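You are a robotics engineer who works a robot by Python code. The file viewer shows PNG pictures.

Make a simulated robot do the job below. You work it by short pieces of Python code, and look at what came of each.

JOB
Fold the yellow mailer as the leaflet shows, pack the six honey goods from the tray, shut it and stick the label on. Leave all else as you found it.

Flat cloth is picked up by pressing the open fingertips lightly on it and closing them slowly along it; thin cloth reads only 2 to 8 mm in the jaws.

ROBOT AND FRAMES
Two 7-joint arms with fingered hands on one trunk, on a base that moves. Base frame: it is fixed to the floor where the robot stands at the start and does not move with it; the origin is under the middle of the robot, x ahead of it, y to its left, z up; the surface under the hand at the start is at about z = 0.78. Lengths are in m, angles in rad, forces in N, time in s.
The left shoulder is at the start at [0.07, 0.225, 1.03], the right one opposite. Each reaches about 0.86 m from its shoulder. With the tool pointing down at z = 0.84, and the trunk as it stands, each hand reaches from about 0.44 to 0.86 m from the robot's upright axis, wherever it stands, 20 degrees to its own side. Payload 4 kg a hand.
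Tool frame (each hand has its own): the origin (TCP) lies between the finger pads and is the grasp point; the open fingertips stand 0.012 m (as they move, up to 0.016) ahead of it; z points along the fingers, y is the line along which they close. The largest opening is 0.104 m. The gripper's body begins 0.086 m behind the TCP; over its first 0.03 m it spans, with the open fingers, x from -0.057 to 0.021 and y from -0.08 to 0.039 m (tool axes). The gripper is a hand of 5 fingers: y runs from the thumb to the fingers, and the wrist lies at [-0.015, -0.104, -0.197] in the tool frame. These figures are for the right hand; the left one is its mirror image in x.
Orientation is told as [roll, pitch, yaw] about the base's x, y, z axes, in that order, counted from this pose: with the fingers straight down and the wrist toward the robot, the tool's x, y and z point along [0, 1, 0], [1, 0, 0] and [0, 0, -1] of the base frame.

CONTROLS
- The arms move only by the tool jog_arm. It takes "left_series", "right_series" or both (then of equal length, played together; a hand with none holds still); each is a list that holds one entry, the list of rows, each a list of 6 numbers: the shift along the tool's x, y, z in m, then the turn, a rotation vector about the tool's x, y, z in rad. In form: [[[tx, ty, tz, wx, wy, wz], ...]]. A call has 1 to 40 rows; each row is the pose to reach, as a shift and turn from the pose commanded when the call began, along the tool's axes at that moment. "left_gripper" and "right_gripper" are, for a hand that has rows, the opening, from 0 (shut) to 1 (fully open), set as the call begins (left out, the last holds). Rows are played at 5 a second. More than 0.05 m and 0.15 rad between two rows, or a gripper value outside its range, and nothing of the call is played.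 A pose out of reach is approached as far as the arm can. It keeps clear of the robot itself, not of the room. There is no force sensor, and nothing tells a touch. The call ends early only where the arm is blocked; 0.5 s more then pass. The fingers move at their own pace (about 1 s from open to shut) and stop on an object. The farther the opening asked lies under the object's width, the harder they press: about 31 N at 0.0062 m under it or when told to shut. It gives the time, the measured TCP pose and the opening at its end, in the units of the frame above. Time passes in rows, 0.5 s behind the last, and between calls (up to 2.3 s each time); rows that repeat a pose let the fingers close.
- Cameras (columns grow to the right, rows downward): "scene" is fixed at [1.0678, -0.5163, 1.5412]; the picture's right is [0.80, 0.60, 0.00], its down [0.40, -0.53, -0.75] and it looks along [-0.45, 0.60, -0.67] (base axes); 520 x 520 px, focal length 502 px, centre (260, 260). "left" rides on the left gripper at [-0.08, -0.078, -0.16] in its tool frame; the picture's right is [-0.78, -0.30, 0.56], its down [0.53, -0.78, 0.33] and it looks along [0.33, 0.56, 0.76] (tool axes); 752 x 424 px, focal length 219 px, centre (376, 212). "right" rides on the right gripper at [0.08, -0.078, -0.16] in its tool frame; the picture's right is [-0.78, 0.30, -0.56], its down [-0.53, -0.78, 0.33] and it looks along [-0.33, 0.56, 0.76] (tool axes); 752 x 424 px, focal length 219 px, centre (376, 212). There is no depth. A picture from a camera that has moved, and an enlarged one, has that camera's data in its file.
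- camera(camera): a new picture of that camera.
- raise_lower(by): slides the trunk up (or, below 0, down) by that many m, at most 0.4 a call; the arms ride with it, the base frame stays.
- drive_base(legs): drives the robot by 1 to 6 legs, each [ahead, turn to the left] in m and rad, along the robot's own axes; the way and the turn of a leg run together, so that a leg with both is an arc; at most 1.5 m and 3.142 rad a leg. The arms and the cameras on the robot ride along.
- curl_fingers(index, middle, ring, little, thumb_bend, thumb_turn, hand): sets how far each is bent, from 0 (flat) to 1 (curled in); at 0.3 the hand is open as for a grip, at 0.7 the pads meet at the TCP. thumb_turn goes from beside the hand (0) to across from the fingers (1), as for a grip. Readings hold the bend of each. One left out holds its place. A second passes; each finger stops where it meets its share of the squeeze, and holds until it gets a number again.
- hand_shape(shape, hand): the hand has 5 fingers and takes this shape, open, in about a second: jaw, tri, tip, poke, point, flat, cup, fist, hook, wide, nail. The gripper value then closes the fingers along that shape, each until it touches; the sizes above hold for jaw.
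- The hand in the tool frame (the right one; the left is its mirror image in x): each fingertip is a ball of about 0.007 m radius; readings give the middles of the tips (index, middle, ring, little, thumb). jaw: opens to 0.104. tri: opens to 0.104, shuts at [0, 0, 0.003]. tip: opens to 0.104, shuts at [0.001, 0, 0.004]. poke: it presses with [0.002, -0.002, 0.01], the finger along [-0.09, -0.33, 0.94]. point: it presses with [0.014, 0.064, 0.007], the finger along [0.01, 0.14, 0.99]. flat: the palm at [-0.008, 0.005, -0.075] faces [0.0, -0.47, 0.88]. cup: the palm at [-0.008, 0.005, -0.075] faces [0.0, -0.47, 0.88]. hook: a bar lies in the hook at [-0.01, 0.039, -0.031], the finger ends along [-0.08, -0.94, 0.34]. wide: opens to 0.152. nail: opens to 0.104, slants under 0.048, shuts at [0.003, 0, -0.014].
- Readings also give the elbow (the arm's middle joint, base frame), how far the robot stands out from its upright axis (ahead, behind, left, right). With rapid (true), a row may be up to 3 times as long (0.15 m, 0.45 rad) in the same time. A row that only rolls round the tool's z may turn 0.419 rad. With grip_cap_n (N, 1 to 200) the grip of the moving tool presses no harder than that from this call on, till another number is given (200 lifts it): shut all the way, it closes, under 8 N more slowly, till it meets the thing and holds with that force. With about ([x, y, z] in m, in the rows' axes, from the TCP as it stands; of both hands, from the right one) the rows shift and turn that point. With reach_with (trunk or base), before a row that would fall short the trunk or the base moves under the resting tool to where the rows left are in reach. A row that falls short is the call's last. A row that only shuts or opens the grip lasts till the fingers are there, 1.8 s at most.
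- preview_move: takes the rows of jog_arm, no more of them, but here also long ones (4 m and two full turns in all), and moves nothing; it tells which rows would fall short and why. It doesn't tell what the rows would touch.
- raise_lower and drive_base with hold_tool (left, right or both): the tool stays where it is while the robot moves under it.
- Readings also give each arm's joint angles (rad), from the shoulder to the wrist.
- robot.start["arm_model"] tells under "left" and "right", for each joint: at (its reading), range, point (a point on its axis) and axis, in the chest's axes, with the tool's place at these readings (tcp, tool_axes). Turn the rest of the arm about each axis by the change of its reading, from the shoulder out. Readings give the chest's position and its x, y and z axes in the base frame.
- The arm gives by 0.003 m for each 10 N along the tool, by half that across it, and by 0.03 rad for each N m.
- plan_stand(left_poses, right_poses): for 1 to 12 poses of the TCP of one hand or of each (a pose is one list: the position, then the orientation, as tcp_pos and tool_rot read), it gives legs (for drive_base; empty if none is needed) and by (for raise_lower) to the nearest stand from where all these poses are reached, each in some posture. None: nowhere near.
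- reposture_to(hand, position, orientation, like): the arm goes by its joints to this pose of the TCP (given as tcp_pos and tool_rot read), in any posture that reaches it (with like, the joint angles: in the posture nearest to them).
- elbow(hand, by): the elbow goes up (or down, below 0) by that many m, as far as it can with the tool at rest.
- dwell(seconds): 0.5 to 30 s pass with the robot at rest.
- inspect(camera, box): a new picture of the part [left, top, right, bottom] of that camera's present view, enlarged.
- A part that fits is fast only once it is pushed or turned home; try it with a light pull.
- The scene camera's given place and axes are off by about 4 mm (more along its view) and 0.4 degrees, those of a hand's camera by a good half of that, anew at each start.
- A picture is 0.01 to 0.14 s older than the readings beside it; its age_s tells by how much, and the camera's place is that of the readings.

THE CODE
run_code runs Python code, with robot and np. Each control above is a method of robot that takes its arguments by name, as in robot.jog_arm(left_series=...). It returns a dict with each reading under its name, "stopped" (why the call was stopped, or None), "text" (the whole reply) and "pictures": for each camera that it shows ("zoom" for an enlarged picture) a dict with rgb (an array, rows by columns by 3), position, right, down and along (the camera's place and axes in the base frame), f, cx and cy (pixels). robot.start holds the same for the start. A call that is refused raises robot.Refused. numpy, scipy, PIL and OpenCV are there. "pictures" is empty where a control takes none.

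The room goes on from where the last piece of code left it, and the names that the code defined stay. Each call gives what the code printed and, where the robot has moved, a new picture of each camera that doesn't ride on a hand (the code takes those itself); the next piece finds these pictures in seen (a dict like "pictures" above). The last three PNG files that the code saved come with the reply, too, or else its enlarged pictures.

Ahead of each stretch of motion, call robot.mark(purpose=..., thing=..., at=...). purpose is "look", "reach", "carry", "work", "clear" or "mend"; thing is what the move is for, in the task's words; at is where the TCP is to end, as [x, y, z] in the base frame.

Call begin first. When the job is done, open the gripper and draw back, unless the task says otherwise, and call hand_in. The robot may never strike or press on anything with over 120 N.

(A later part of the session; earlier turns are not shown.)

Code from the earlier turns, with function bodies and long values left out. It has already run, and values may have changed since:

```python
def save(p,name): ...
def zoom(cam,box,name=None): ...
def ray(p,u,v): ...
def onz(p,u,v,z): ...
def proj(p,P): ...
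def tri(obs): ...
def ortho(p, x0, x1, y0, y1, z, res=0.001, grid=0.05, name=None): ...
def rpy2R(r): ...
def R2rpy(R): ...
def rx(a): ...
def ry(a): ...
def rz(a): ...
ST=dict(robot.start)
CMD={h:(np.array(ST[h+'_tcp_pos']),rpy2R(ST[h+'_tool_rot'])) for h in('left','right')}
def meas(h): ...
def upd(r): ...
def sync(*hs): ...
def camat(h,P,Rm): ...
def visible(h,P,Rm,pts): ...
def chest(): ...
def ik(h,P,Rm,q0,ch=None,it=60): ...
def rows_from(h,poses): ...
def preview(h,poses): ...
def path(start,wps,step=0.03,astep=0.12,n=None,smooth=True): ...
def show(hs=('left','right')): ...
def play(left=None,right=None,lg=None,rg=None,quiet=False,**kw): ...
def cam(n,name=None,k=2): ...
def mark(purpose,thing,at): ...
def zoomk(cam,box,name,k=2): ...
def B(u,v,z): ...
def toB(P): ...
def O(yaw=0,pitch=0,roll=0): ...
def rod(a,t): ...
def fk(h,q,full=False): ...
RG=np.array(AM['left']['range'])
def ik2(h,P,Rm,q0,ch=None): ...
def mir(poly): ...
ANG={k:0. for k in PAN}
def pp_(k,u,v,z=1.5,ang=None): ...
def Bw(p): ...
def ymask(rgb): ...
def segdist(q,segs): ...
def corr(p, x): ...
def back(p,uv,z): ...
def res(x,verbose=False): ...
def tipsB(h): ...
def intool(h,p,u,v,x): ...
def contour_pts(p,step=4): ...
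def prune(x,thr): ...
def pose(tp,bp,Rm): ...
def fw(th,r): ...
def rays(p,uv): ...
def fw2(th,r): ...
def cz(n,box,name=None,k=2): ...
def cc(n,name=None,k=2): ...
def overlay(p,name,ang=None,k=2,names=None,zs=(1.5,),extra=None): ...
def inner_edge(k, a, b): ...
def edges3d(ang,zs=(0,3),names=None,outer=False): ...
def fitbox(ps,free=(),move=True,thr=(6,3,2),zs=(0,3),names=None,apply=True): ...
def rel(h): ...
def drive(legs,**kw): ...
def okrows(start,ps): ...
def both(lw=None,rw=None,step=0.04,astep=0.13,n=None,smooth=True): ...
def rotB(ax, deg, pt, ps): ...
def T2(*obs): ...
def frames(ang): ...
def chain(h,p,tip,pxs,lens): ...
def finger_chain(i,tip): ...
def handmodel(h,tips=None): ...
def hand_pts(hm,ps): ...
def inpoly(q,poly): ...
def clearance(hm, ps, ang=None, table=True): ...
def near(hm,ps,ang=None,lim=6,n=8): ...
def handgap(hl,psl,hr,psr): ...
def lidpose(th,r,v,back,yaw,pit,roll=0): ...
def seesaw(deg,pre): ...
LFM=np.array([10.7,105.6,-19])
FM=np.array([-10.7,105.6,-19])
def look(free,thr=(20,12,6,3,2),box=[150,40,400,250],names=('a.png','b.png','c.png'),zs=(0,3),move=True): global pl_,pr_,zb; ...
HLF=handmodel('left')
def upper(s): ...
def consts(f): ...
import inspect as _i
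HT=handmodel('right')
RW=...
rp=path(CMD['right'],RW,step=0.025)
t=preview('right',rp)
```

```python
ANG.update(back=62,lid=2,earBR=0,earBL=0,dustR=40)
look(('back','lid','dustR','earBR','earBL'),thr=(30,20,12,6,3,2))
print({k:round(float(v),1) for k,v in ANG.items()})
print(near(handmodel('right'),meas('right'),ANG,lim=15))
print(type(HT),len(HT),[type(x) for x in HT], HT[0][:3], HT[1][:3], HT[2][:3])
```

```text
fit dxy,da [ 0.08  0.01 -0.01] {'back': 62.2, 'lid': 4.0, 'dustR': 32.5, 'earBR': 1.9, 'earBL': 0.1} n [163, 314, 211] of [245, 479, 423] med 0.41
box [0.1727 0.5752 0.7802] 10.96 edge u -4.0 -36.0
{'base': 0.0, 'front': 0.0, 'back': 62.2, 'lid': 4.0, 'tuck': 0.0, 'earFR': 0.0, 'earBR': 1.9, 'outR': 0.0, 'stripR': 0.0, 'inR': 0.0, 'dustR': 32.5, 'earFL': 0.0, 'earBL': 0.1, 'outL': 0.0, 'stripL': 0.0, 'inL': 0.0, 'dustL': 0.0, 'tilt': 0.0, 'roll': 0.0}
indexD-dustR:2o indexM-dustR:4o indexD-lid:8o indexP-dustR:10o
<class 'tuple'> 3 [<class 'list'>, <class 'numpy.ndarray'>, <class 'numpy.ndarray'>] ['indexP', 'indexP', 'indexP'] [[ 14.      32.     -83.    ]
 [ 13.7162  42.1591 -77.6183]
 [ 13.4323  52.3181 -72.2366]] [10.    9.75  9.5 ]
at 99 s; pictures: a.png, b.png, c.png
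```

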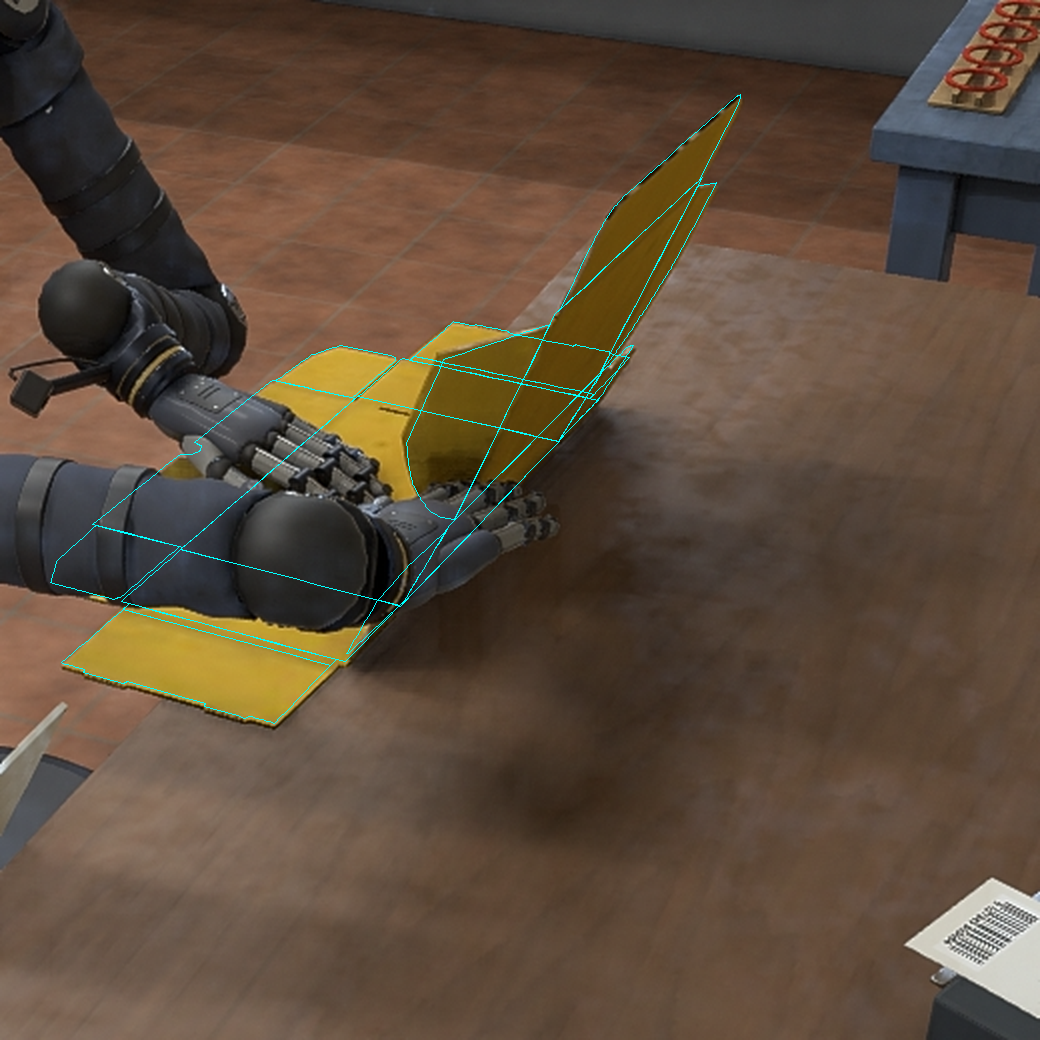

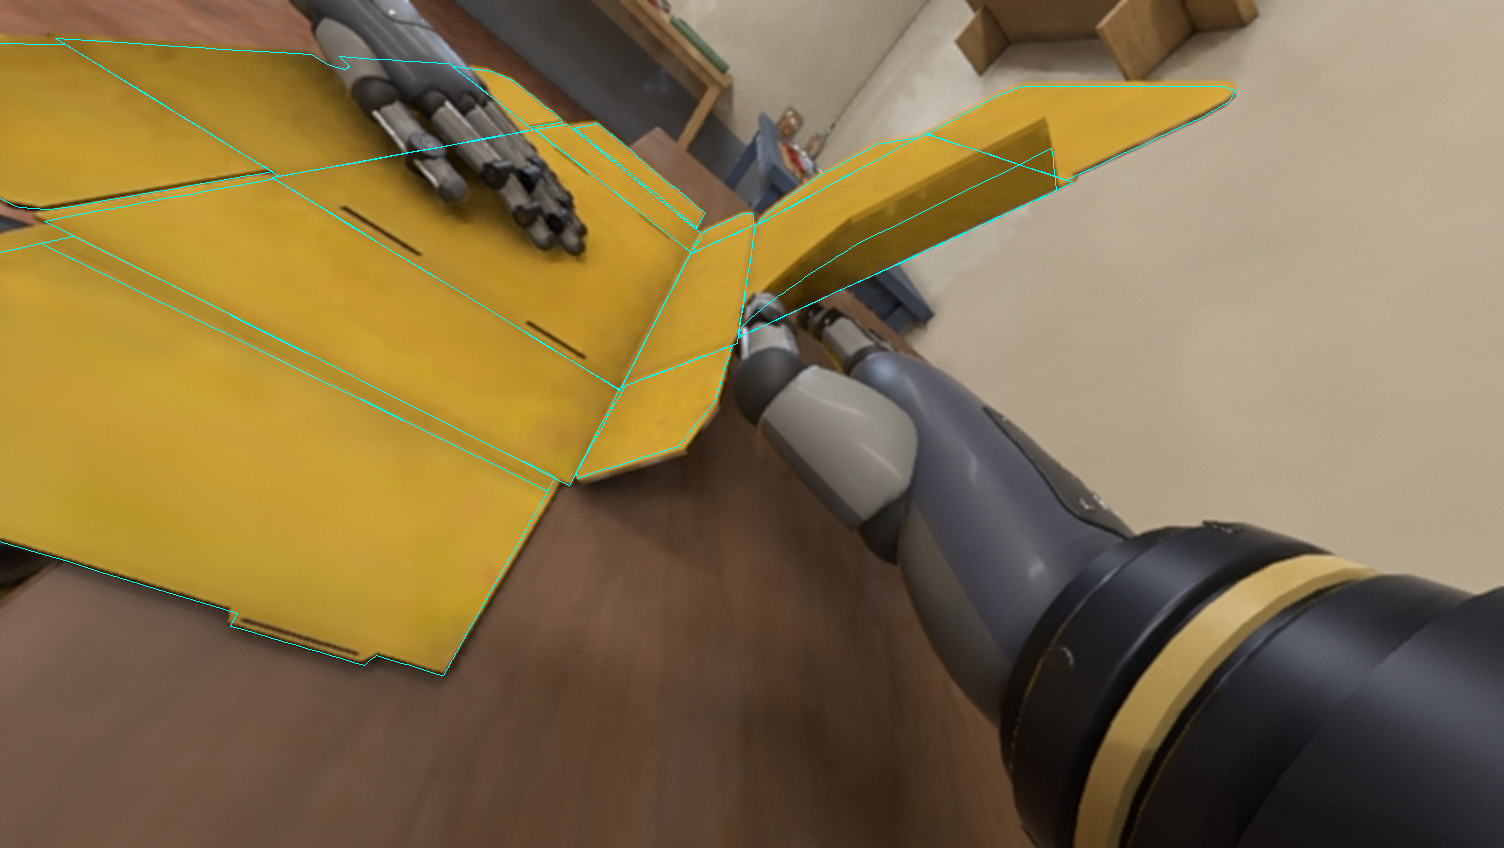

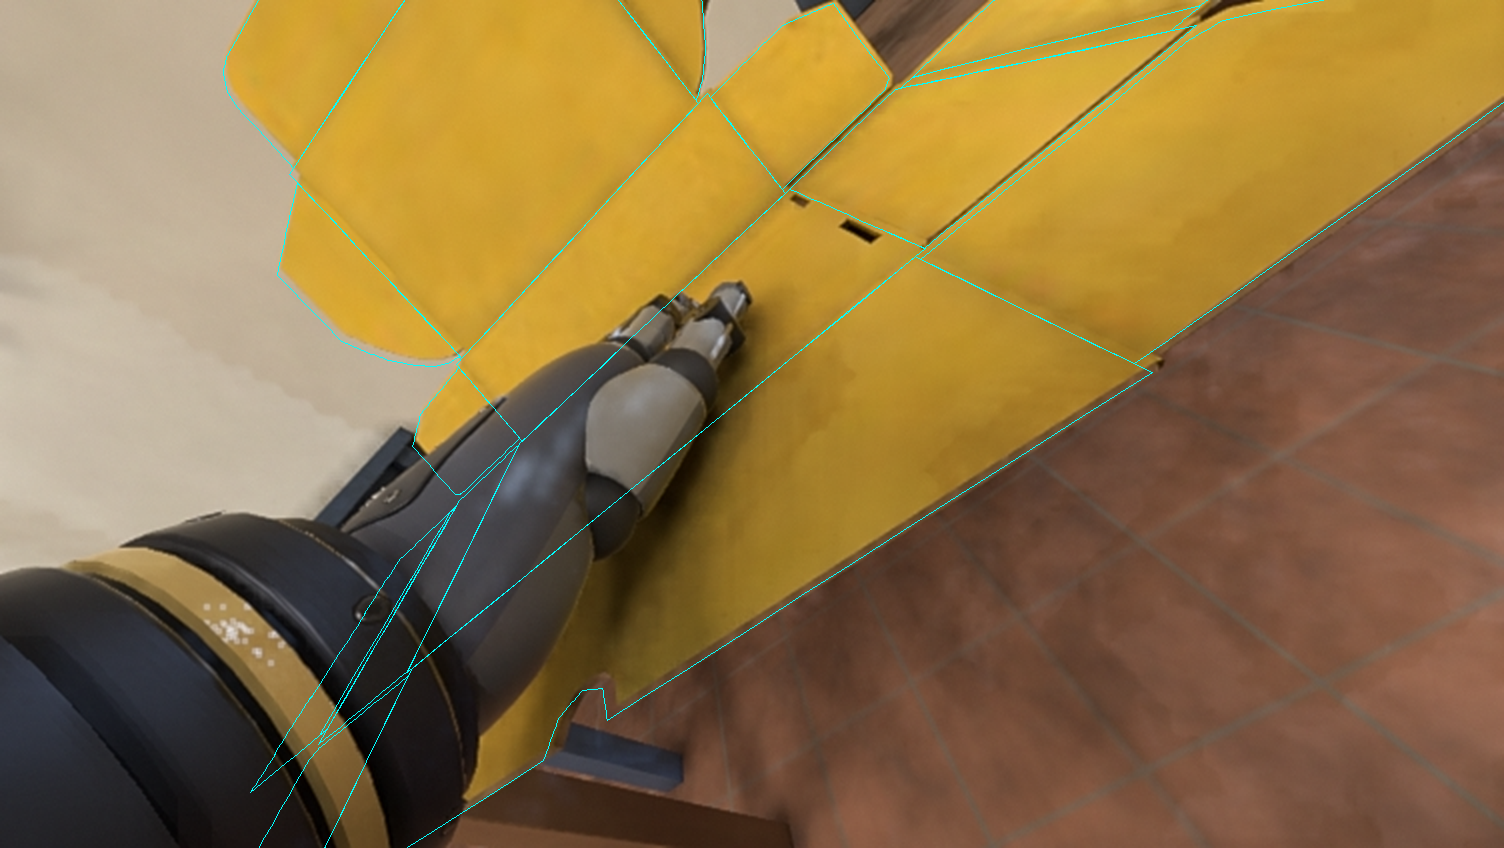

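```python
ANG.update(back=60,lid=4,earBR=0,earBL=0,dustR=37)
def fwpose(th,r,v,back,yaw,pit,roll=0,tp=None):
    t=np.radians(th)
    p=np.array([-87.8-r*np.cos(t)-back*np.sin(t),v,1.5+r*np.sin(t)-back*np.cos(t)])
    return pose(FM if tp is None else tp,p,O(yaw,pit,roll))
def only(s,keys,inv=False): return ' '.join(x for x in s.split() if any(k in x for k in keys)!=inv)
qL=np.array(ST['left_joint angles']); qR=np.array(ST['right_joint angles'])
print(RG if not isinstance(RG,dict) else RG)
for u in (22,30):
  for yaw in (-70,-80,-90):
    for pit in (-18,-8,2):
        ps=pose(LFM,[u,-15,8],O(yaw,pit))
        q,e,el=ik2('left',ps[0],ps[1],qL)
        w=[]
        for th in (120,130,140):
            a=dict(ANG); a['front']=th
            w.append(only(near(HLF,ps,a,lim=14,n=30),('-front','-ear','-back','-lid','-dust')).split()[:1])
        print(u,yaw,pit,np.round(q,2),round(float(e),4),w)
```

```text
[[-1.1519  2.9671]
 [-0.4014  2.5656]
 [-2.5656  2.5656]
 [ 0.0349  2.5133]
 [-2.8623  2.8623]
 [-2.0071  2.0071]
 [-3.002   3.002 ]]
22 -70 -18 [ 0.66  0.78 -0.79  1.85  1.54 -0.94 -0.66] 0.0 [['wrist-earFL:-23i'], ['wrist-earFL:-27o'], ['wrist-earFL:-18o']]
22 -70 -8 [ 0.92  0.83 -1.03  1.87  1.5  -1.   -0.46] 0.0 [['palm-front:-3i'], ['thenar-front:-13i'], ['thenar-front:-15o']]
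22 -70 2 [ 1.17  0.8  -1.23  1.87  1.5  -1.11 -0.32] 0.0 [['thenar-front:-8i'], ['thumbP-front:-9o'], ['thumbD-front:-8i']]
22 -80 -18 [ 0.73  0.71 -0.78  1.67  1.7  -1.11 -0.92] 0.0 [['wrist-earFL:7i'], ['palm-earFL:-1i'], ['palm-front:-8i']]
22 -80 -8 [ 0.96  0.76 -1.01  1.71  1.67 -1.12 -0.75] 0.0 [['thenar-front:10i'], ['thenar-front:-2i'], ['thenar-front:-12o']]
22 -80 2 [ 1.19  0.75 -1.22  1.72  1.64 -1.17 -0.6 ] 0.0 [['thenar-front:4i'], ['thumbP-front:-6i'], ['thumbD-front:-9i']]
22 -90 -18 [ 0.85  0.64 -0.85  1.47  1.84 -1.25 -1.14] 0.0 [['camera-earFL:6o'], [], ['thenar-front:9i']]
22 -90 -8 [ 1.03  0.69 -1.04  1.53  1.8  -1.24 -1.  ] 0.0 [[], ['thenar-front:10i'], ['thenar-front:-2i']]
22 -90 2 [ 1.23  0.69 -1.23  1.56  1.76 -1.26 -0.86] 0.0 [[], ['thumbP-front:5i'], ['thumbP-front:-7i']]
30 -70 -18 [ 0.67  0.76 -0.78  1.82  1.54 -0.96 -0.67] 0.0 [['wrist-earFL:-16i'], ['wrist-earFL:-22i'], ['wrist-earFL:-19o']]
30 -70 -8 [ 0.93  0.81 -1.03  1.84  1.51 -1.01 -0.48] 0.0 [['palm-front:3i'], ['thenar-front:-7i'], ['thenar-front:-14o']]
30 -70 2 [ 1.17  0.79 -1.23  1.83  1.51 -1.11 -0.33] 0.0 [['thenar-front:-1i'], ['thumbP-front:-10i'], ['thumbD-front:-9i']]
30 -80 -18 [ 0.75  0.69 -0.78  1.63  1.71 -1.11 -0.93] 0.0 [['camarm-earFL:13o'], ['palm-earFL:7i'], ['palm-front:-1i']]
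30 -80 -8 [ 0.97  0.75 -1.01  1.67  1.67 -1.12 -0.77] 0.0 [[], ['thenar-front:4i'], ['thenar-front:-9i']]
30 -80 2 [ 1.19  0.74 -1.22  1.69  1.65 -1.18 -0.62] 0.0 [['thenar-front:12i'], ['thenar-front:2i'], ['thumbP-front:-9i']]
30 -90 -18 [ 0.86  0.62 -0.85  1.43  1.84 -1.26 -1.16] 0.0 [['camera-earFL:3o'], ['littleD-back:10i'], ['littleD-back:10i']]
30 -90 -8 [ 1.04  0.67 -1.05  1.49  1.8  -1.25 -1.02] 0.0 [['littleD-back:13i'], ['littleD-back:13i'], ['thumbP-front:6i']]
30 -90 2 [ 1.23  0.67 -1.23  1.52  1.76 -1.27 -0.88] 0.0 [[], ['thumbP-front:12i'], ['thumbP-front:0i']]
at 99 s; pictures: none, as the robot has not moved
```

```python
for u in (8,16):
  for yaw in (-98,-106,-114):
    for pit in (-16,-8):
        ps=pose(LFM,[u,-15,8],O(yaw,pit))
        q,e,el=ik2('left',ps[0],ps[1],qL)
        w=[]
        for th in (60,90,120,130,140):
            a=dict(ANG); a['front']=th
            w.append(only(near(HLF,ps,a,lim=14,n=30),('-front','-ear','-back','-lid','-dust')).split()[:1])
        print(u,yaw,pit,np.round(q,2),round(float(e),4),w)
HT=handmodel('right')
for yaw in (15,30,45):
    q=qR.copy()
    print('yaw',yaw)
    for th,pit in ((-8,-28),(20,-28),(50,-26),(80,-22),(110,-15),(138,-8)):
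        ps=fwpose(th,60,-25,9,yaw,pit)
        q,e,el=ik2('right',ps[0],ps[1],q)
        a=dict(ANG); a['front']=max(th,0)
        print('  ',th,np.round(q,2),round(float(e),4),np.round(toB(el)),near(HT,ps,a,lim=10,n=5))
```

```text
8 -98 -16 [ 0.95  0.62 -0.95  1.38  1.91 -1.34 -1.25] 0.0 [[], [], ['camera-earFL:13o'], [], ['thumbP-front:6i']]
8 -98 -8 [ 1.08  0.65 -1.09  1.44  1.88 -1.32 -1.15] 0.0 [[], [], [], ['thumbP-front:10i'], ['thumbP-front:-2i']]
8 -106 -16 [ 1.06  0.54 -1.04  1.2   1.99 -1.46 -1.42] 0.0 [[], [], [], [], ['thumbP-front:14i']]
8 -106 -8 [ 1.16  0.57 -1.16  1.27  1.95 -1.42 -1.33] 0.0 [[], [], [], [], ['thumbP-front:5i']]
8 -114 -16 [ 1.15  0.44 -1.13  0.99  2.04 -1.58 -1.59] 0.0 [['wrist-earBL:-3i'], ['wrist-earBL:-3i'], ['wrist-earBL:-3i'], ['wrist-earBL:-3i'], ['wrist-earBL:-3i']]
8 -114 -8 [ 1.23  0.47 -1.22  1.09  2.   -1.53 -1.5 ] 0.0 [['wrist-dustL:10i'], ['wrist-dustL:10i'], ['wrist-dustL:10i'], ['wrist-dustL:10i'], ['wrist-dustL:10i']]
16 -98 -16 [ 0.97  0.6  -0.96  1.34  1.92 -1.35 -1.27] 0.0 [[], [], [], [], ['thumbP-front:11i']]
16 -98 -8 [ 1.1   0.63 -1.09  1.4   1.88 -1.33 -1.17] 0.0 [[], [], [], [], ['thumbP-front:4i']]
16 -106 -16 [ 1.07  0.52 -1.04  1.15  1.99 -1.47 -1.44] 0.0 [['wrist-earBL:12i'], ['wrist-earBL:12i'], ['wrist-earBL:12i'], ['wrist-earBL:12i'], ['wrist-earBL:12i']]
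16 -106 -8 [ 1.17  0.55 -1.16  1.23  1.95 -1.43 -1.34] 0.0 [[], [], [], [], ['thumbP-front:11i']]
16 -114 -16 [ 1.17  0.41 -1.13  0.93  2.04 -1.59 -1.61] 0.0 [['wrist-earBL:-9i'], ['wrist-earBL:-9i'], ['wrist-earBL:-9i'], ['wrist-earBL:-9i'], ['wrist-earBL:-9i']]
16 -114 -8 [ 1.24  0.45 -1.22  1.04  2.   -1.54 -1.52] 0.0 [['wrist-dustL:2i'], ['wrist-dustL:2i'], ['wrist-dustL:2i'], ['wrist-dustL:2i'], ['wrist-dustL:2i']]
yaw 15
   -8 [-0.25  0.38 -1.23  2.4   2.09  1.28 -2.18] 0.0001 [-489. -381.  -56.] ringM-front:-5o ringD-front:-5o middleM-front:-3o middleD-front:-3o indexD-front:3o
   20 [-0.24  0.34 -1.25  2.47  2.1   1.34 -2.29] 0.0002 [-490. -367.  -60.] middleM-front:-5o middleD-front:-5o ringM-front:-5o ringD-front:-5o indexD-front:5o
   50 [-0.18  0.22 -1.25  2.48  2.15  1.45 -2.41] 0.0172 [-473. -327.  -73.] middleD-front:-0o ringD-front:1o middleM-front:3o ringM-front:4o
   80 [-0.06  0.07 -1.16  2.48  2.31  1.63 -2.57] 0.0276 [-436. -277.  -81.] middleD-front:0o ringD-front:2o
   110 [ 0.1  -0.05 -0.99  2.48  2.54  1.85 -2.72] 0.0214 [-385. -235.  -76.] middleD-front:1o ringD-front:3o
   138 [ 0.17 -0.09 -0.83  2.48  2.73  1.97 -2.79] 0.0013 [-358. -224.  -70.] middleD-front:1o ringD-front:5o
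yaw 30
   -8 [ 0.09  0.7  -1.41  2.48  2.35  1.2  -2.03] 0.0064 [-386. -467.  -14.] ringM-front:-8o littleM-front:-7o littleD-front:-7o middleM-front:-5o ringD-front:-5o
   20 [ 0.15  0.64 -1.47  2.48  2.32  1.28 -2.03] 0.0298 [-371. -451.  -23.] ringM-front:-9o ringD-front:-9o middleM-front:-6o middleD-front:-6o littleM-front:-4o
   50 [ 0.28  0.55 -1.48  2.48  2.46  1.42 -2.09] 0.054 [-334. -421.  -31.] ringD-front:-4o ringM-front:-2o middleD-front:-0o middleM-front:2o littleD-front:3o
   80 [ 0.4   0.42 -1.27  2.48  2.83  1.57 -2.26] 0.0643 [-294. -381.  -33.] ringD-front:-4o middleD-front:0o ringM-front:5o littleD-front:6o middleM-front:9o
   110 [ 0.06 -0.05 -0.78  2.48  2.83  1.73 -2.97] 0.0516 [-394. -240.  -78.] ringD-front:-2o middleD-front:1o littleD-front:10o
   138 [ 0.14 -0.08 -0.76  2.48  2.83  1.9  -2.97] 0.0433 [-369. -227.  -73.] ringD-front:1o middleD-front:1o
yaw 45
   -8 [ 0.57  0.96 -1.72  2.48  2.48  0.92 -1.79] 0.0119 [-302. -524.   75.] littleM-front:-10i ringM-front:-8o middleM-front:-7o littleD-front:-7o littleP-front:-5i
   20 [ 0.69  0.95 -1.81  2.48  2.47  0.93 -1.72] 0.0365 [-282. -521.   86.] littleD-front:-9o ringD-front:-8o ringM-front:-7i middleM-front:-7o middleD-front:-7o
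   50 [ 1.03  0.92 -1.98  2.48  2.65  0.93 -1.61] 0.0583 [-231. -512.  133.] littleD-front:-9o littleM-front:-9i ringM-front:-8o ringD-front:-8o middleD-front:-0o
   80 [ 1.85  0.6  -2.54  2.48  2.83  0.94 -1.06] 0.0608 [-143. -433.  309.] littleD-front:-8o ringD-front:-8i littleM-front:-3o ringM-front:-3o middleD-front:0o
   110 [ 1.89  0.73 -2.54  2.48  2.83  0.79 -1.12] 0.0628 [-168. -469.  313.] ringD-front:-7o littleD-front:-4o middleD-front:1o ringM-front:4o littleM-front:8o
   138 [ 1.87  0.78 -2.54  2.48  2.83  0.77 -1.16] 0.0842 [-176. -482.  306.] ringD-front:-2o middleD-front:1o littleD-front:4o
at 99 s; pictures: none, as the robot has not moved
```

```python
cp,cR=chest(); print(toB(cp), toB(cp+cR@fk('right',qR,True)[2][1]))
def chs(dD=0,dv=0,dz=0):
    cp,cR=chest(); return (cp+cR@np.array([-dD,dv,dz])/1000,cR)
def track(h,poses,q0,ch=None):
    q=np.array(q0); out=[]
    for ps in poses:
        q,e,el=ik2(h,ps[0],ps[1],q,ch); out.append((q.copy(),float(e),el))
    return out
seedR=np.array([0.5,0.6,-1.0,2.2,0.3,-1.0,0.3])
for dD,dz in ((0,0),(0,100),(50,0),(50,60),(90,0)):
  for yaw in (0,20,40):
    for p0 in (-28,-15):
        W=[fwpose(th,60,-20,9,yaw,pit) for th,pit in ((138,p0+20),(110,p0+13),(80,p0+6),(50,p0+2),(20,p0),(-8,p0))]
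        o=track('right',W,seedR,chs(dD,0,dz))
        Q=np.array([x[0] for x in o])
        print(dD,dz,yaw,p0,'err',round(max(x[1] for x in o),3),'q4',np.round(Q[:,3].max(),2),'q6',np.round(Q[:,5].min(),2),np.round(Q[:,5].max(),2),'q2min',np.round(Q[:,1].min(),2),'q0',np.round(Q[-1],1))
```

```text
[-509.1362  -51.4332  249.7   ] [-425.6207 -271.943   249.6884]
0 0 0 -28 err 0.0 q4 2.38 q6 -1.91 -1.36 q2min -0.32 q0 [-0.4  0.1 -1.2  2.2 -1.3 -1.4  1. ]
0 0 0 -15 err 0.004 q4 2.42 q6 -1.98 -1.49 q2min -0.37 q0 [ 1.6 -0.4 -2.2  2.3  0.9 -2.   2.9]
0 0 20 -28 err 0.038 q4 2.48 q6 -1.98 -1.59 q2min -0.37 q0 [ 1.6 -0.4 -2.5  2.4  0.4 -2.   2.8]
0 0 20 -15 err 0.045 q4 2.48 q6 -1.98 -1.42 q2min -0.2 q0 [ 1.5 -0.1 -2.3  2.5  0.4 -2.   2.5]
0 0 40 -28 err 0.066 q4 2.48 q6 -1.25 -0.91 q2min 0.77 q0 [ 0.1  0.8 -1.3  2.5 -0.6 -0.9  1. ]
0 0 40 -15 err 0.079 q4 2.48 q6 -1.35 -1.22 q2min 0.57 q0 [ 0.6  0.7 -1.6  2.5 -0.2 -1.3  1.1]
0 100 0 -28 err 0.0 q4 2.23 q6 -1.65 -1.28 q2min -0.09 q0 [-0.3  0.2 -1.2  1.9 -1.3 -1.3  1.3]
0 100 0 -15 err 0.0 q4 2.29 q6 -1.94 -1.38 q2min -0.22 q0 [-0.4  0.1 -1.1  2.1 -1.1 -1.4  1.1]
0 100 20 -28 err 0.0 q4 2.42 q6 -1.55 -1.03 q2min 0.19 q0 [-0.2  0.5 -1.2  2.1 -1.1 -1.   1.3]
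0 100 20 -15 err 0.001 q4 2.48 q6 -1.74 -1.2 q2min 0.28 q0 [-0.3  0.4 -1.1  2.3 -0.7 -1.2  0.9]
0 100 40 -28 err 0.0 q4 2.47 q6 -1.22 -0.67 q2min 0.72 q0 [-0.1  0.8 -1.2  2.2 -0.8 -0.7  1.2]
0 100 40 -15 err 0.019 q4 2.48 q6 -1.37 -0.94 q2min 0.71 q0 [-0.   0.7 -1.1  2.4 -0.3 -0.9  0.8]
50 0 0 -28 err 0.0 q4 2.32 q6 -1.95 -1.36 q2min -0.25 q0 [-0.3  0.1 -1.1  2.2 -1.2 -1.4  0.9]
50 0 0 -15 err 0.0 q4 2.36 q6 -1.98 -1.47 q2min -0.19 q0 [ 1.5 -0.2 -2.1  2.3  0.7 -2.   2.6]
50 0 20 -28 err 0.016 q4 2.48 q6 -1.74 -1.15 q2min 0.21 q0 [-0.2  0.4 -1.   2.4 -0.8 -1.1  0.8]
50 0 20 -15 err 0.025 q4 2.48 q6 -1.8 -1.39 q2min 0.17 q0 [-0.2  0.2 -0.9  2.5 -0.5 -1.4  0.5]
50 0 40 -28 err 0.031 q4 2.48 q6 -1.22 -0.86 q2min 0.77 q0 [ 0.   0.8 -1.   2.5 -0.3 -0.9  0.8]
50 0 40 -15 err 0.042 q4 2.48 q6 -1.27 -1.2 q2min 0.71 q0 [ 0.6  0.8 -1.4  2.5  0.  -1.2  1. ]
50 60 0 -28 err 0.0 q4 2.23 q6 -1.78 -1.29 q2min -0.13 q0 [-0.2  0.1 -1.1  2.  -1.2 -1.3  1.1]
50 60 0 -15 err 0.0 q4 2.28 q6 -1.98 -1.53 q2min -0.17 q0 [ 1.3 -0.1 -2.2  2.2  0.5 -2.   2.5]
50 60 20 -28 err 0.0 q4 2.43 q6 -1.58 -1.04 q2min 0.26 q0 [-0.2  0.5 -1.1  2.2 -0.9 -1.   1. ]
50 60 20 -15 err 0.0 q4 2.48 q6 -1.74 -1.28 q2min 0.2 q0 [-0.2  0.3 -1.   2.4 -0.6 -1.3  0.7]
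50 60 40 -28 err 0.0 q4 2.46 q6 -1.19 -0.7 q2min 0.72 q0 [ 0.   0.8 -1.1  2.3 -0.5 -0.7  1. ]
50 60 40 -15 err 0.013 q4 2.48 q6 -1.29 -1.04 q2min 0.7 q0 [ 0.1  0.7 -1.   2.4 -0.1 -1.   0.7]
90 0 0 -28 err 0.0 q4 2.26 q6 -1.95 -1.37 q2min -0.19 q0 [-0.1  0.  -1.1  2.1 -1.1 -1.4  0.9]
90 0 0 -15 err 0.0 q4 2.3 q6 -1.95 -1.46 q2min -0.06 q0 [ 1.4 -0.  -2.1  2.2  0.5 -2.   2.4]
90 0 20 -28 err 0.0 q4 2.46 q6 -1.64 -1.14 q2min 0.22 q0 [-0.1  0.4 -1.   2.3 -0.6 -1.1  0.8]
90 0 20 -15 err 0.002 q4 2.48 q6 -1.79 -1.36 q2min 0.27 q0 [ 0.1  0.3 -1.   2.4 -0.4 -1.5  0.6]
90 0 40 -28 err 0.003 q4 2.48 q6 -1.16 -0.83 q2min 0.72 q0 [ 0.1  0.7 -1.   2.4 -0.2 -0.8  0.7]
90 0 40 -15 err 0.01 q4 2.48 q6 -1.25 -1.2 q2min 0.69 q0 [ 0.4  0.7 -1.1  2.5  0.2 -1.2  0.8]
at 99 s; pictures: none, as the robot has not moved
```

```python
def shifted(ps,dD=0,dz=0,dv=0):
    cp,cR=chest(); d=cR@np.array([dD,-dv,-dz])/1000
    return [(P+d,Rm) for P,Rm in ps]
def short(t): return t.split('\n')[0][:300]
VF=38
ARC=[fwpose(th,60,VF,9,yaw,pit) for th,yaw,pit in ((-8,12,-29),(20,12,-29),(50,12,-28),(80,12,-25),(110,12,-19),(138,12,-12))]
APP=[pose(FM,[140,-215,215],O(85,-22)),pose(FM,[-40,-170,110],O(62,-30)),pose(FM,[-120,-40,45],O(28,-34)),pose(FM,[-180,30,12],O(15,-32)),pose(FM,[-178,VF,-20],O(12,-30))]
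for dD in (0,40):
    ps=path(APP[0],APP[1:]+ARC,step=0.07,astep=0.3)
    print(dD,len(ps),preview('right',shifted([APP[0]]+ps,dD,100)))
    o=track('right',[APP[0]]+ps,qR,chs(dD,0,100))
    print(np.round([np.r_[x[0],x[1]*1000] for x in o],2))
Lh=pose(LFM,[12,15,8],O(-102,-15))
for th in (60,90,120,130,140):
    a=dict(ANG); a['front']=th
    print(th,only(near(HLF,Lh,a,lim=16,n=30),('-front','-ear','-back','-lid','-dust')))
print(handgap(HLF,Lh,HT,ARC[-1]))
for dD in (0,40): print(track('left',[Lh],[1.0,0.6,-1,1.3,1.9,-1.4,-1.3],chs(dD,0,100)))
```

```text
0 12 right hand would fall short: row 13 (row 13: the arm would meet the robot's body; short by 0.051 m and 0.227 rad; the last pose is in reach with the trunk moved by 0.05 m; with reach_with the robot looks for a place from which the rows are in reach)
right fingertips at the last pose, as now bent (base frame): [[0.099, 0.62, 0.732], [0.118, 0.603, 0.729], [0.118, 0.581, 0.732], [0.104, 0.55, 0.739], [0.037, 0.629, 0.747]]
[[ 1.11  0.77 -0.74  0.96  2.03 -1.54 -1.33  0.04]
 [ 0.69  0.89 -0.44  1.42  1.96 -1.35 -1.15  0.02]
 [ 0.28  0.89 -0.15  1.73  1.86 -1.2  -1.04  0.01]
 [-0.05  0.81  0.05  1.96  1.74 -1.07 -0.98  0.01]
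 [-0.32  0.65  0.17  2.14  1.56 -0.98 -0.94  0.03]
 [-0.33  1.18 -0.44  2.31  0.24 -0.14  0.52  0.13]
 [-0.03  1.04 -1.02  2.37 -0.73 -0.59  1.32  0.08]
 [-0.13  0.71 -1.15  2.3  -0.97 -0.88  1.25  0.06]
 [-0.25  0.44 -1.25  2.17 -1.2  -1.06  1.22  0.03]
 [-0.29  0.24 -1.29  1.95 -1.33 -1.17  1.31  0.01]
 [-0.25  0.19 -1.24  1.97 -1.22 -1.18  1.21  0.01]
 [-0.21  0.11 -1.18  2.15 -1.04 -1.27  0.93  0.03]
 [ 0.01 -0.01 -1.01  2.16 -0.61 -1.54  0.68  0.06]]
40 12 right hand would fall short: row 13 (row 13: the arm would meet the other arm; short by 0.04 m and 0.175 rad; the last pose is in reach with the trunk moved by 0.1 m; with reach_with the robot looks for a place from which the rows are in reach)
right fingertips at the last pose, as now bent (base frame): [[0.137, 0.63, 0.732], [0.156, 0.613, 0.729], [0.157, 0.59, 0.732], [0.143, 0.56, 0.739], [0.076, 0.639, 0.747]]
[[ 1.26  0.61 -0.77  0.61  1.95 -1.63 -1.47  0.08]
 [ 0.84  0.81 -0.53  1.22  1.94 -1.39 -1.22  0.02]
 [ 0.45  0.84 -0.26  1.58  1.85 -1.23 -1.08  0.01]
 [ 0.12  0.8  -0.07  1.83  1.73 -1.08 -0.99  0.01]
 [-0.16  0.71  0.04  2.04  1.58 -0.93 -0.92  0.02]
 [ 0.06  1.22 -0.77  2.22  0.02 -0.14  0.85  0.08]
 [ 0.02  0.98 -0.94  2.3  -0.52 -0.53  1.17  0.06]
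 [-0.07  0.68 -1.06  2.26 -0.82 -0.83  1.18  0.05]
 [-0.18  0.41 -1.18  2.15 -1.07 -1.02  1.17  0.03]
 [-0.22  0.22 -1.24  1.94 -1.23 -1.14  1.27  0.01]
 [-0.16  0.17 -1.19  1.95 -1.11 -1.16  1.17  0.01]
 [-0.1   0.1  -1.13  2.11 -0.92 -1.28  0.91  0.03]
 [ 0.17  0.03 -0.99  2.08 -0.47 -1.56  0.74  0.05]]
60 
90 
120 
130 
140 thumbP-front:11i thumbD-front:11i thenar-front:14i
(34, 'indexM', 'middleD')
[(array([ 0.8849,  0.5207, -0.9678,  1.0574,  1.8802, -1.4066, -1.5872]), 2.481149950907641e-05, array([-0.1157,  0.8669,  0.9525]))]
[(array([ 0.9862,  0.3852, -0.9615,  0.7552,  1.8624, -1.4846, -1.7095]), 4.1894384499927065e-05, array([-0.1137,  0.825 ,  0.9675]))]
at 99 s; pictures: scene
```

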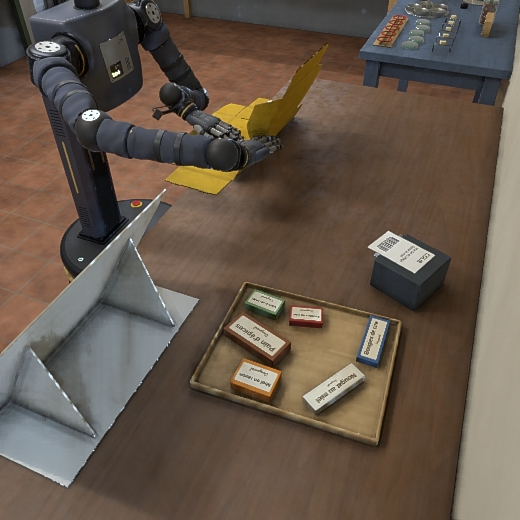

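```python
RT=np.array([[11.9,95,-24],[-10.7,105.6,-19],[-32,98.5,-23.5],[-55.5,76.3,-36]])
def fwp(th,r,v,yaw,pit,back=8.5):
    ps=fwpose(th,r,v,back,yaw,pit)
    t=np.radians(th); n=np.array([-np.sin(t),0,-np.cos(t)])
    X=np.array([toB(ps[0]+ps[1]@x/1000) for x in RT]); d=(X-[-87.8,0,1.5])@n
    return fwpose(th,r,v,back+(back-d.min()),yaw,pit)
SCH=((-10,12,-29),(20,12,-29),(50,14,-29),(80,18,-28),(110,22,-25),(138,24,-20))
ARC=[fwp(th,60,VF,yaw,pit) for th,yaw,pit in SCH]
ps=path(APP[0],APP[1:]+ARC,step=0.05,astep=0.3)
print(len(ps),preview('right',shifted([APP[0]]+ps,0,100)))
o=track('right',[APP[0]]+ps,qR,chs(0,0,100))
print(np.round([np.r_[x[0],x[1]*1000] for x in o][-8:],2))
for (th,_,_),p in zip(SCH,ARC):
    a=dict(ANG); a['front']=max(th,0); print(th,near(HT,p,a,lim=10,n=5))
for p in ps[:11]: print(near(HT,p,ANG,lim=20,n=4),'|',handgap(HLF,Lh,HT,p))
```

```text
16 every row is in reach
right fingertips at the last pose, as now bent (base frame): [[0.096, 0.616, 0.73], [0.118, 0.603, 0.728], [0.123, 0.581, 0.731], [0.115, 0.547, 0.734], [0.032, 0.61, 0.738]]
[[-0.11  0.77 -1.13  2.32 -0.91 -0.83  1.25  0.07]
 [-0.2   0.55 -1.2   2.24 -1.09 -0.98  1.22  0.04]
 [-0.28  0.36 -1.28  2.11 -1.26 -1.1   1.24  0.02]
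 [-0.29  0.23 -1.29  1.93 -1.34 -1.17  1.33  0.01]
 [-0.23  0.2  -1.24  1.91 -1.23 -1.16  1.28  0.01]
 [-0.24  0.19 -1.23  2.08 -1.16 -1.2   1.09  0.02]
 [-0.15  0.22 -1.15  2.2  -0.89 -1.18  0.88  0.04]
 [ 0.04  0.25 -1.02  2.22 -0.47 -1.25  0.7   0.04]]
-10 middleM-front:1o ringM-front:1o ringD-front:2o middleD-front:3o indexM-front:6o
20 middleM-front:-5o middleD-front:-5o ringM-front:-4o ringD-front:-4o indexD-front:3o
50 middleD-front:-1o ringD-front:1o middleM-front:4o ringM-front:5o
80 middleD-front:-0o ringD-front:1o
110 middleD-front:0o ringD-front:1o
138 middleD-front:1o ringD-front:1o
 | (282, 'ringM', 'middleD')
 | (257, 'ringM', 'middleD')
 | (234, 'middleD', 'middleD')
 | (216, 'middleD', 'middleD')
 | (204, 'middleD', 'middleD')
 | (188, 'middleD', 'middleD')
 | (164, 'middleD', 'middleD')
 | (139, 'indexD', 'middleD')
 | (124, 'indexD', 'middleD')
 | (130, 'indexD', 'middleD')
middleD-front:16i ringD-front:18i | (144, 'thumbD', 'middleD')
at 99 s; pictures: scene
```

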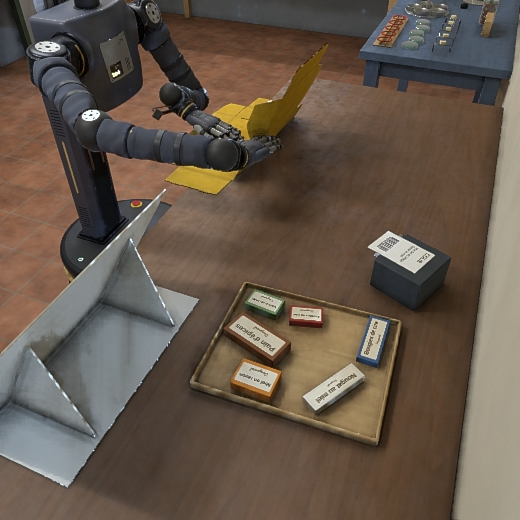

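```python
p1=pose(FM,[150,-205,108],O(84,-23))
rp=path(CMD['right'],[p1],step=0.04)
mark('clear','mailer lid',p1[0])
play(right=rp,quiet=True)
mark('reach','mailer front wall',p1[0]+[0,0,0.1])
r=robot.raise_lower(by=0.10); upd(r); sync('left','right'); show()
ANG.update(back=58)
look(('back','lid','dustR'),thr=(30,20,12,6,3,2))
print({k:round(float(v),1) for k,v in ANG.items() if v})
```

```text
left tcp [0.1028 0.5306 0.8252] rpy [  0.3 -19.5   4.6] err mm [0. 0. 0.] deg [0. 0. 0.] gap 0.0003 q [ 0.4   0.3  -1.1   2.24 -0.32 -1.58  0.94]
right tcp [0.3571 0.3132 0.9255] rpy [  0.1 -22.9  94.7] err mm [0. 0. 0.] deg [0. 0. 0.] gap 0.0498 q [ 1.34  0.84 -1.32  0.94  2.44 -1.34 -1.47]
fit dxy,da [ 1.9  -0.76  0.05] {'back': 63.7, 'lid': 2.2, 'dustR': 40.4} n [186, 216, 331] of [289, 388, 454] med 0.58
box [0.1746 0.5745 0.7802] 11.01 edge u -6.0 -38.0
{'back': 63.7, 'lid': 2.2, 'dustR': 40.4}
at 101 s; pictures: scene, a.png, b.png, c.png
```

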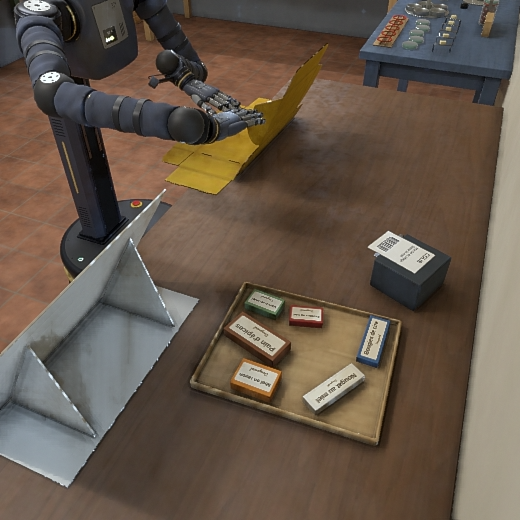

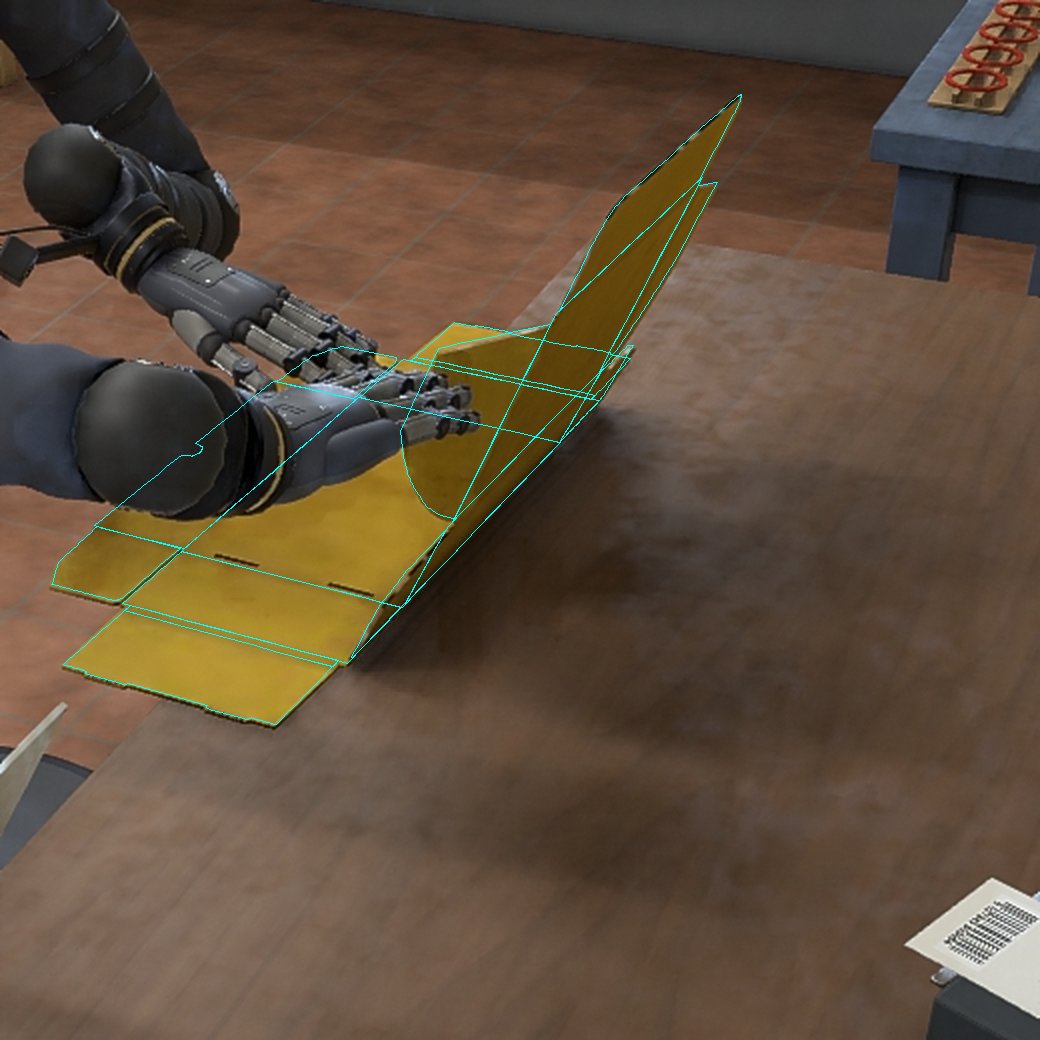

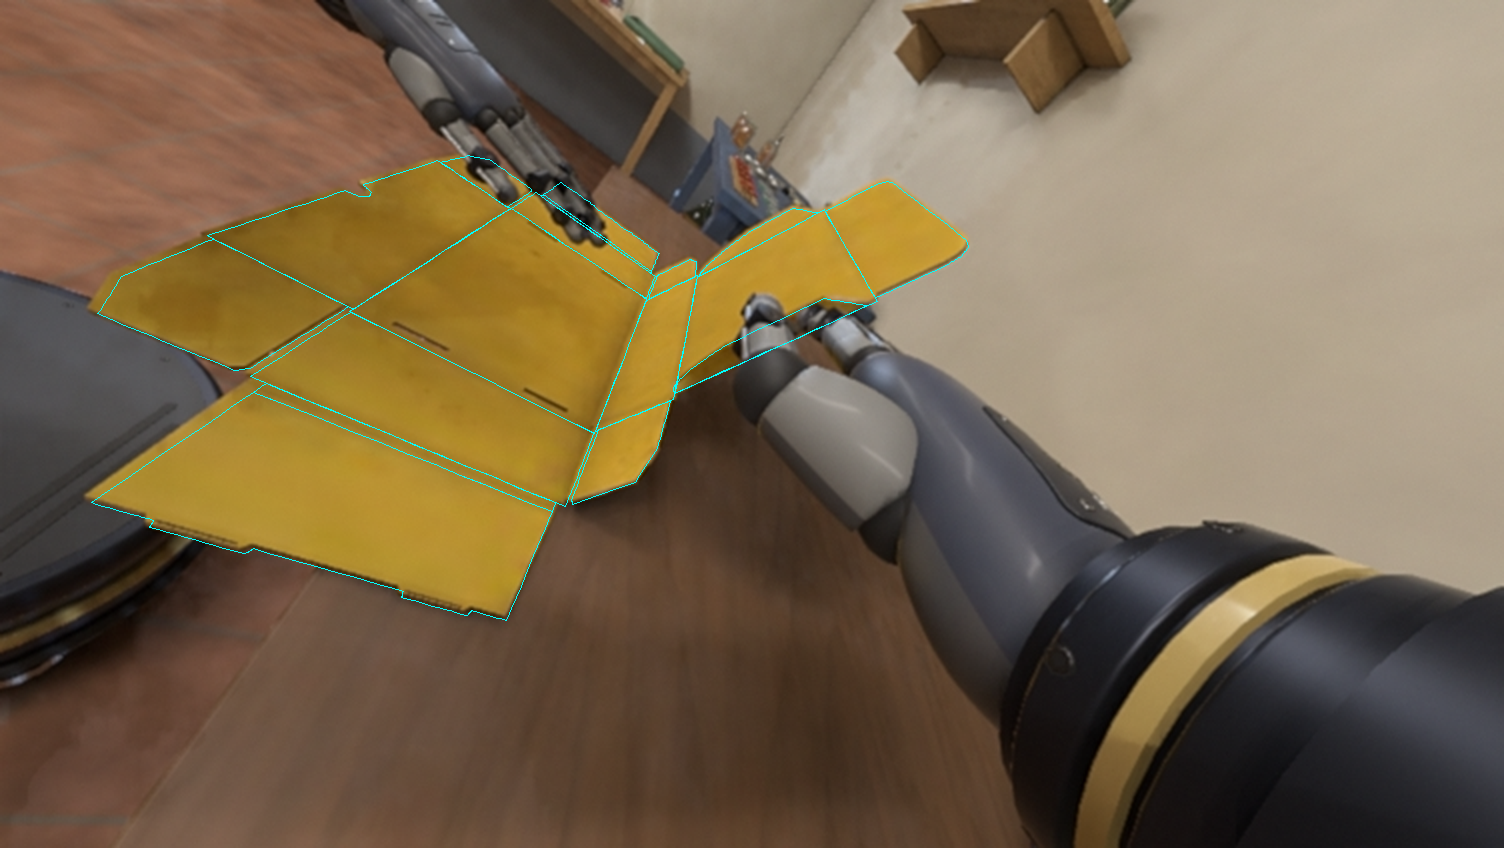

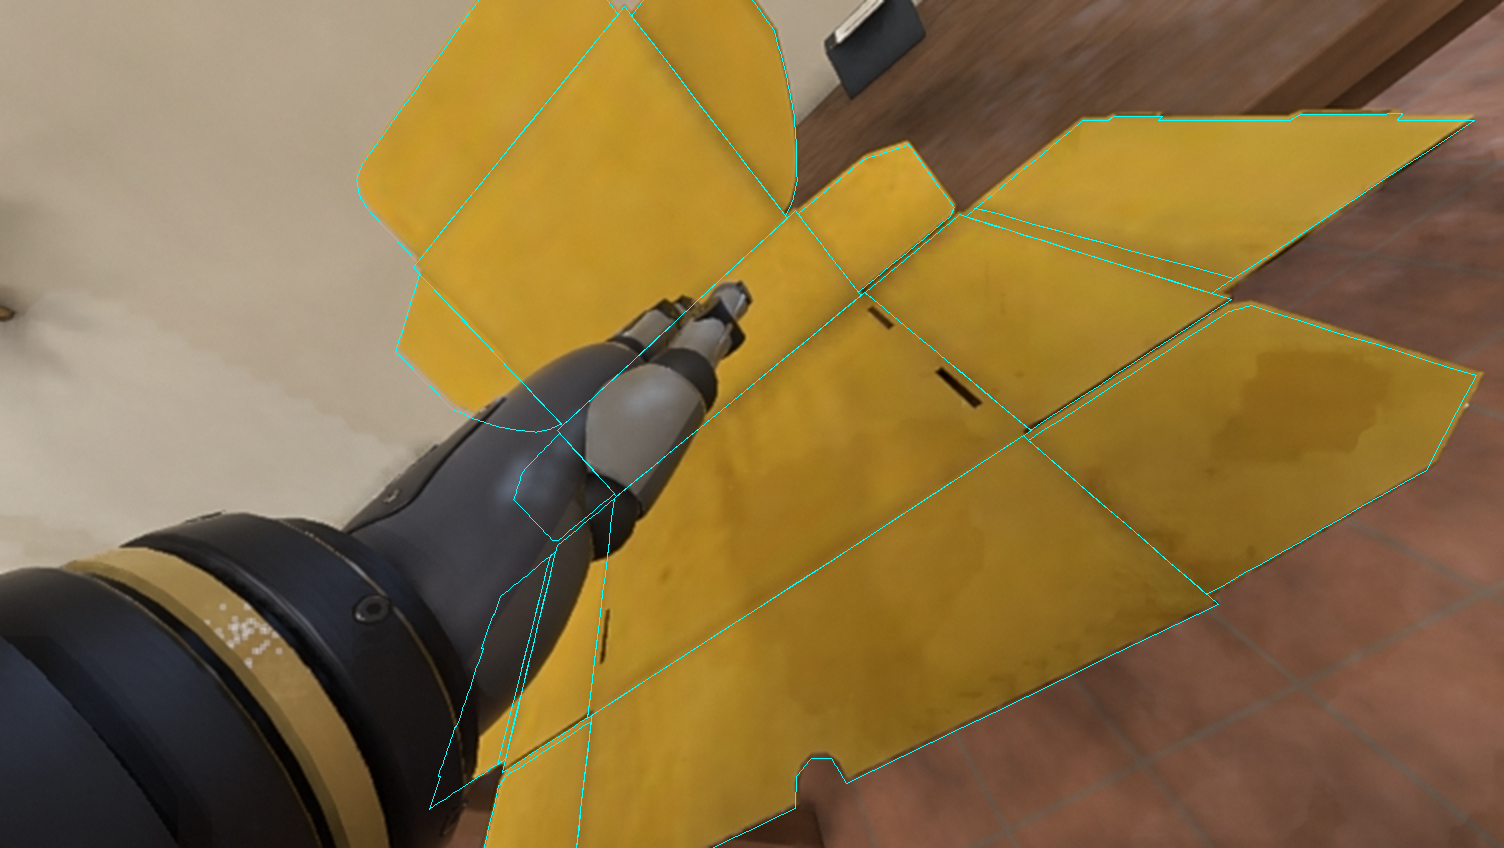

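```python
print(toB(chest()[0]))
LW=[pose(LFM,[14,0,70],O(-55,-17)),pose(LFM,[12,15,30],O(-100,-16)),pose(LFM,[12,15,3],O(-102,-16))]
RW=[pose(FM,[-40,-170,120],O(62,-30)),pose(FM,[-120,-45,50],O(28,-34)),pose(FM,[-182,28,14],O(15,-32)),pose(FM,[-180,VF,-20],O(12,-30)),fwp(-13,62,VF,12,-29)]
lp=path(CMD['left'],LW[:2],step=0.04,astep=0.125); lp+=path(lp[-1],LW[2:],step=0.01)
rp=path(CMD['right'],RW,step=0.04,astep=0.13)
print(len(lp),len(rp)); print(short(preview('left',lp))); print(short(preview('right',rp)))
n=max(len(lp),len(rp))
for i in range(n):
    a=lp[min(i,len(lp)-1)]; b=rp[min(i,len(rp)-1)]
    print(i,handgap(HLF,a,HT,b),'|',near(HLF,a,ANG,lim=12,n=2),'|',near(HT,b,ANG,lim=12,n=2))
```

```text
[-510.5672  -49.2356  348.7   ]
17 16
every row is in reach
every row is in reach
0 (193, 'indexD', 'indexD') |  | 
1 (176, 'indexD', 'indexD') |  | 
2 (164, 'indexD', 'indexD') |  | 
3 (158, 'indexD', 'middleD') |  | 
4 (155, 'indexD', 'middleD') |  | 
5 (155, 'indexD', 'middleD') |  | 
6 (153, 'indexD', 'middleD') |  | 
7 (139, 'indexD', 'middleD') |  | 
8 (122, 'indexD', 'middleD') |  | 
9 (108, 'indexD', 'middleD') |  | 
10 (105, 'indexD', 'middleD') |  | 
11 (113, 'thumbD', 'middleD') |  | 
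12 (129, 'thumbD', 'middleD') |  | 
13 (148, 'thumbD', 'middleD') |  | 
14 (151, 'thumbD', 'middleD') | middleD-base:12i | 
15 (120, 'thumbD', 'middleD') | middleD-base:3i indexD-base:4i | ringM-front:5o middleM-front:5o
16 (118, 'thumbD', 'middleD') | middleD-base:-6i indexD-base:-5i | ringM-front:5o middleM-front:5o
at 101 s; pictures: scene
```

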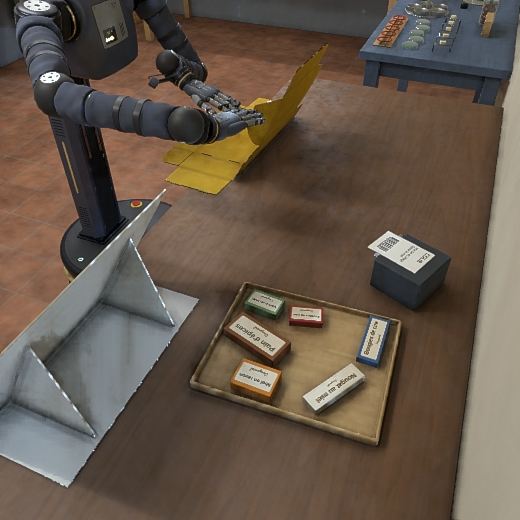

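```python
rp=path(CMD['right'],RW[:3],step=0.042,astep=0.13); rp+=path(rp[-1],RW[3:],step=0.016)
print(len(lp),len(rp))
mark('reach','mailer front wall',rp[-1][0])
play(left=lp,right=rp)
print(tipsB('left'),tipsB('right'))
look(('back','front'),thr=(12,6,3,2))
print({k:round(float(v),1) for k,v in ANG.items() if v})
```

```text
17 19
left tcp [0.1739 0.6849 0.7389] rpy [  0.2 -16.4 -91. ] err mm [-0.5 -3.   3.1] deg [-0.4 -0.2  0. ] gap 0.0003 q [ 0.97  0.56 -1.19  1.03  2.08 -1.31 -1.66]
right tcp [-0.0583  0.5593  0.6889] rpy [ -0.2 -29.2  23.2] err mm [-2.6 -2.1  3.1] deg [-0.1 -0.2  0.1] gap 0.0498 q [-0.43  0.12 -1.04  1.91  1.8   0.94 -1.92]
[[ -9.239   28.4363  10.0876]
 [ 11.5311  11.1657   8.8751]
 [ 34.6779  16.6748   9.607 ]
 [ 61.2015  35.2779  14.8115]
 [-28.1115  76.4628  19.9355]] [[-163.6758   56.5065  -21.9903]
 [-148.3587   36.3712  -22.1138]
 [-151.7568   14.8827  -21.1625]
 [-172.5475  -14.8416  -21.7214]
 [-224.7214   76.5395  -24.6381]]
fit dxy,da [ 0.99 -2.73  0.  ] {'back': 63.7, 'front': 0.2} n [213, 157, 321] of [250, 220, 591] med 0.34
box [0.1756 0.5717 0.7802] 11.01 edge u -6.0 -38.0
{'front': 0.2, 'back': 63.7, 'lid': 2.2, 'dustR': 40.4}
at 106 s; pictures: scene, a.png, b.png, c.png
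```

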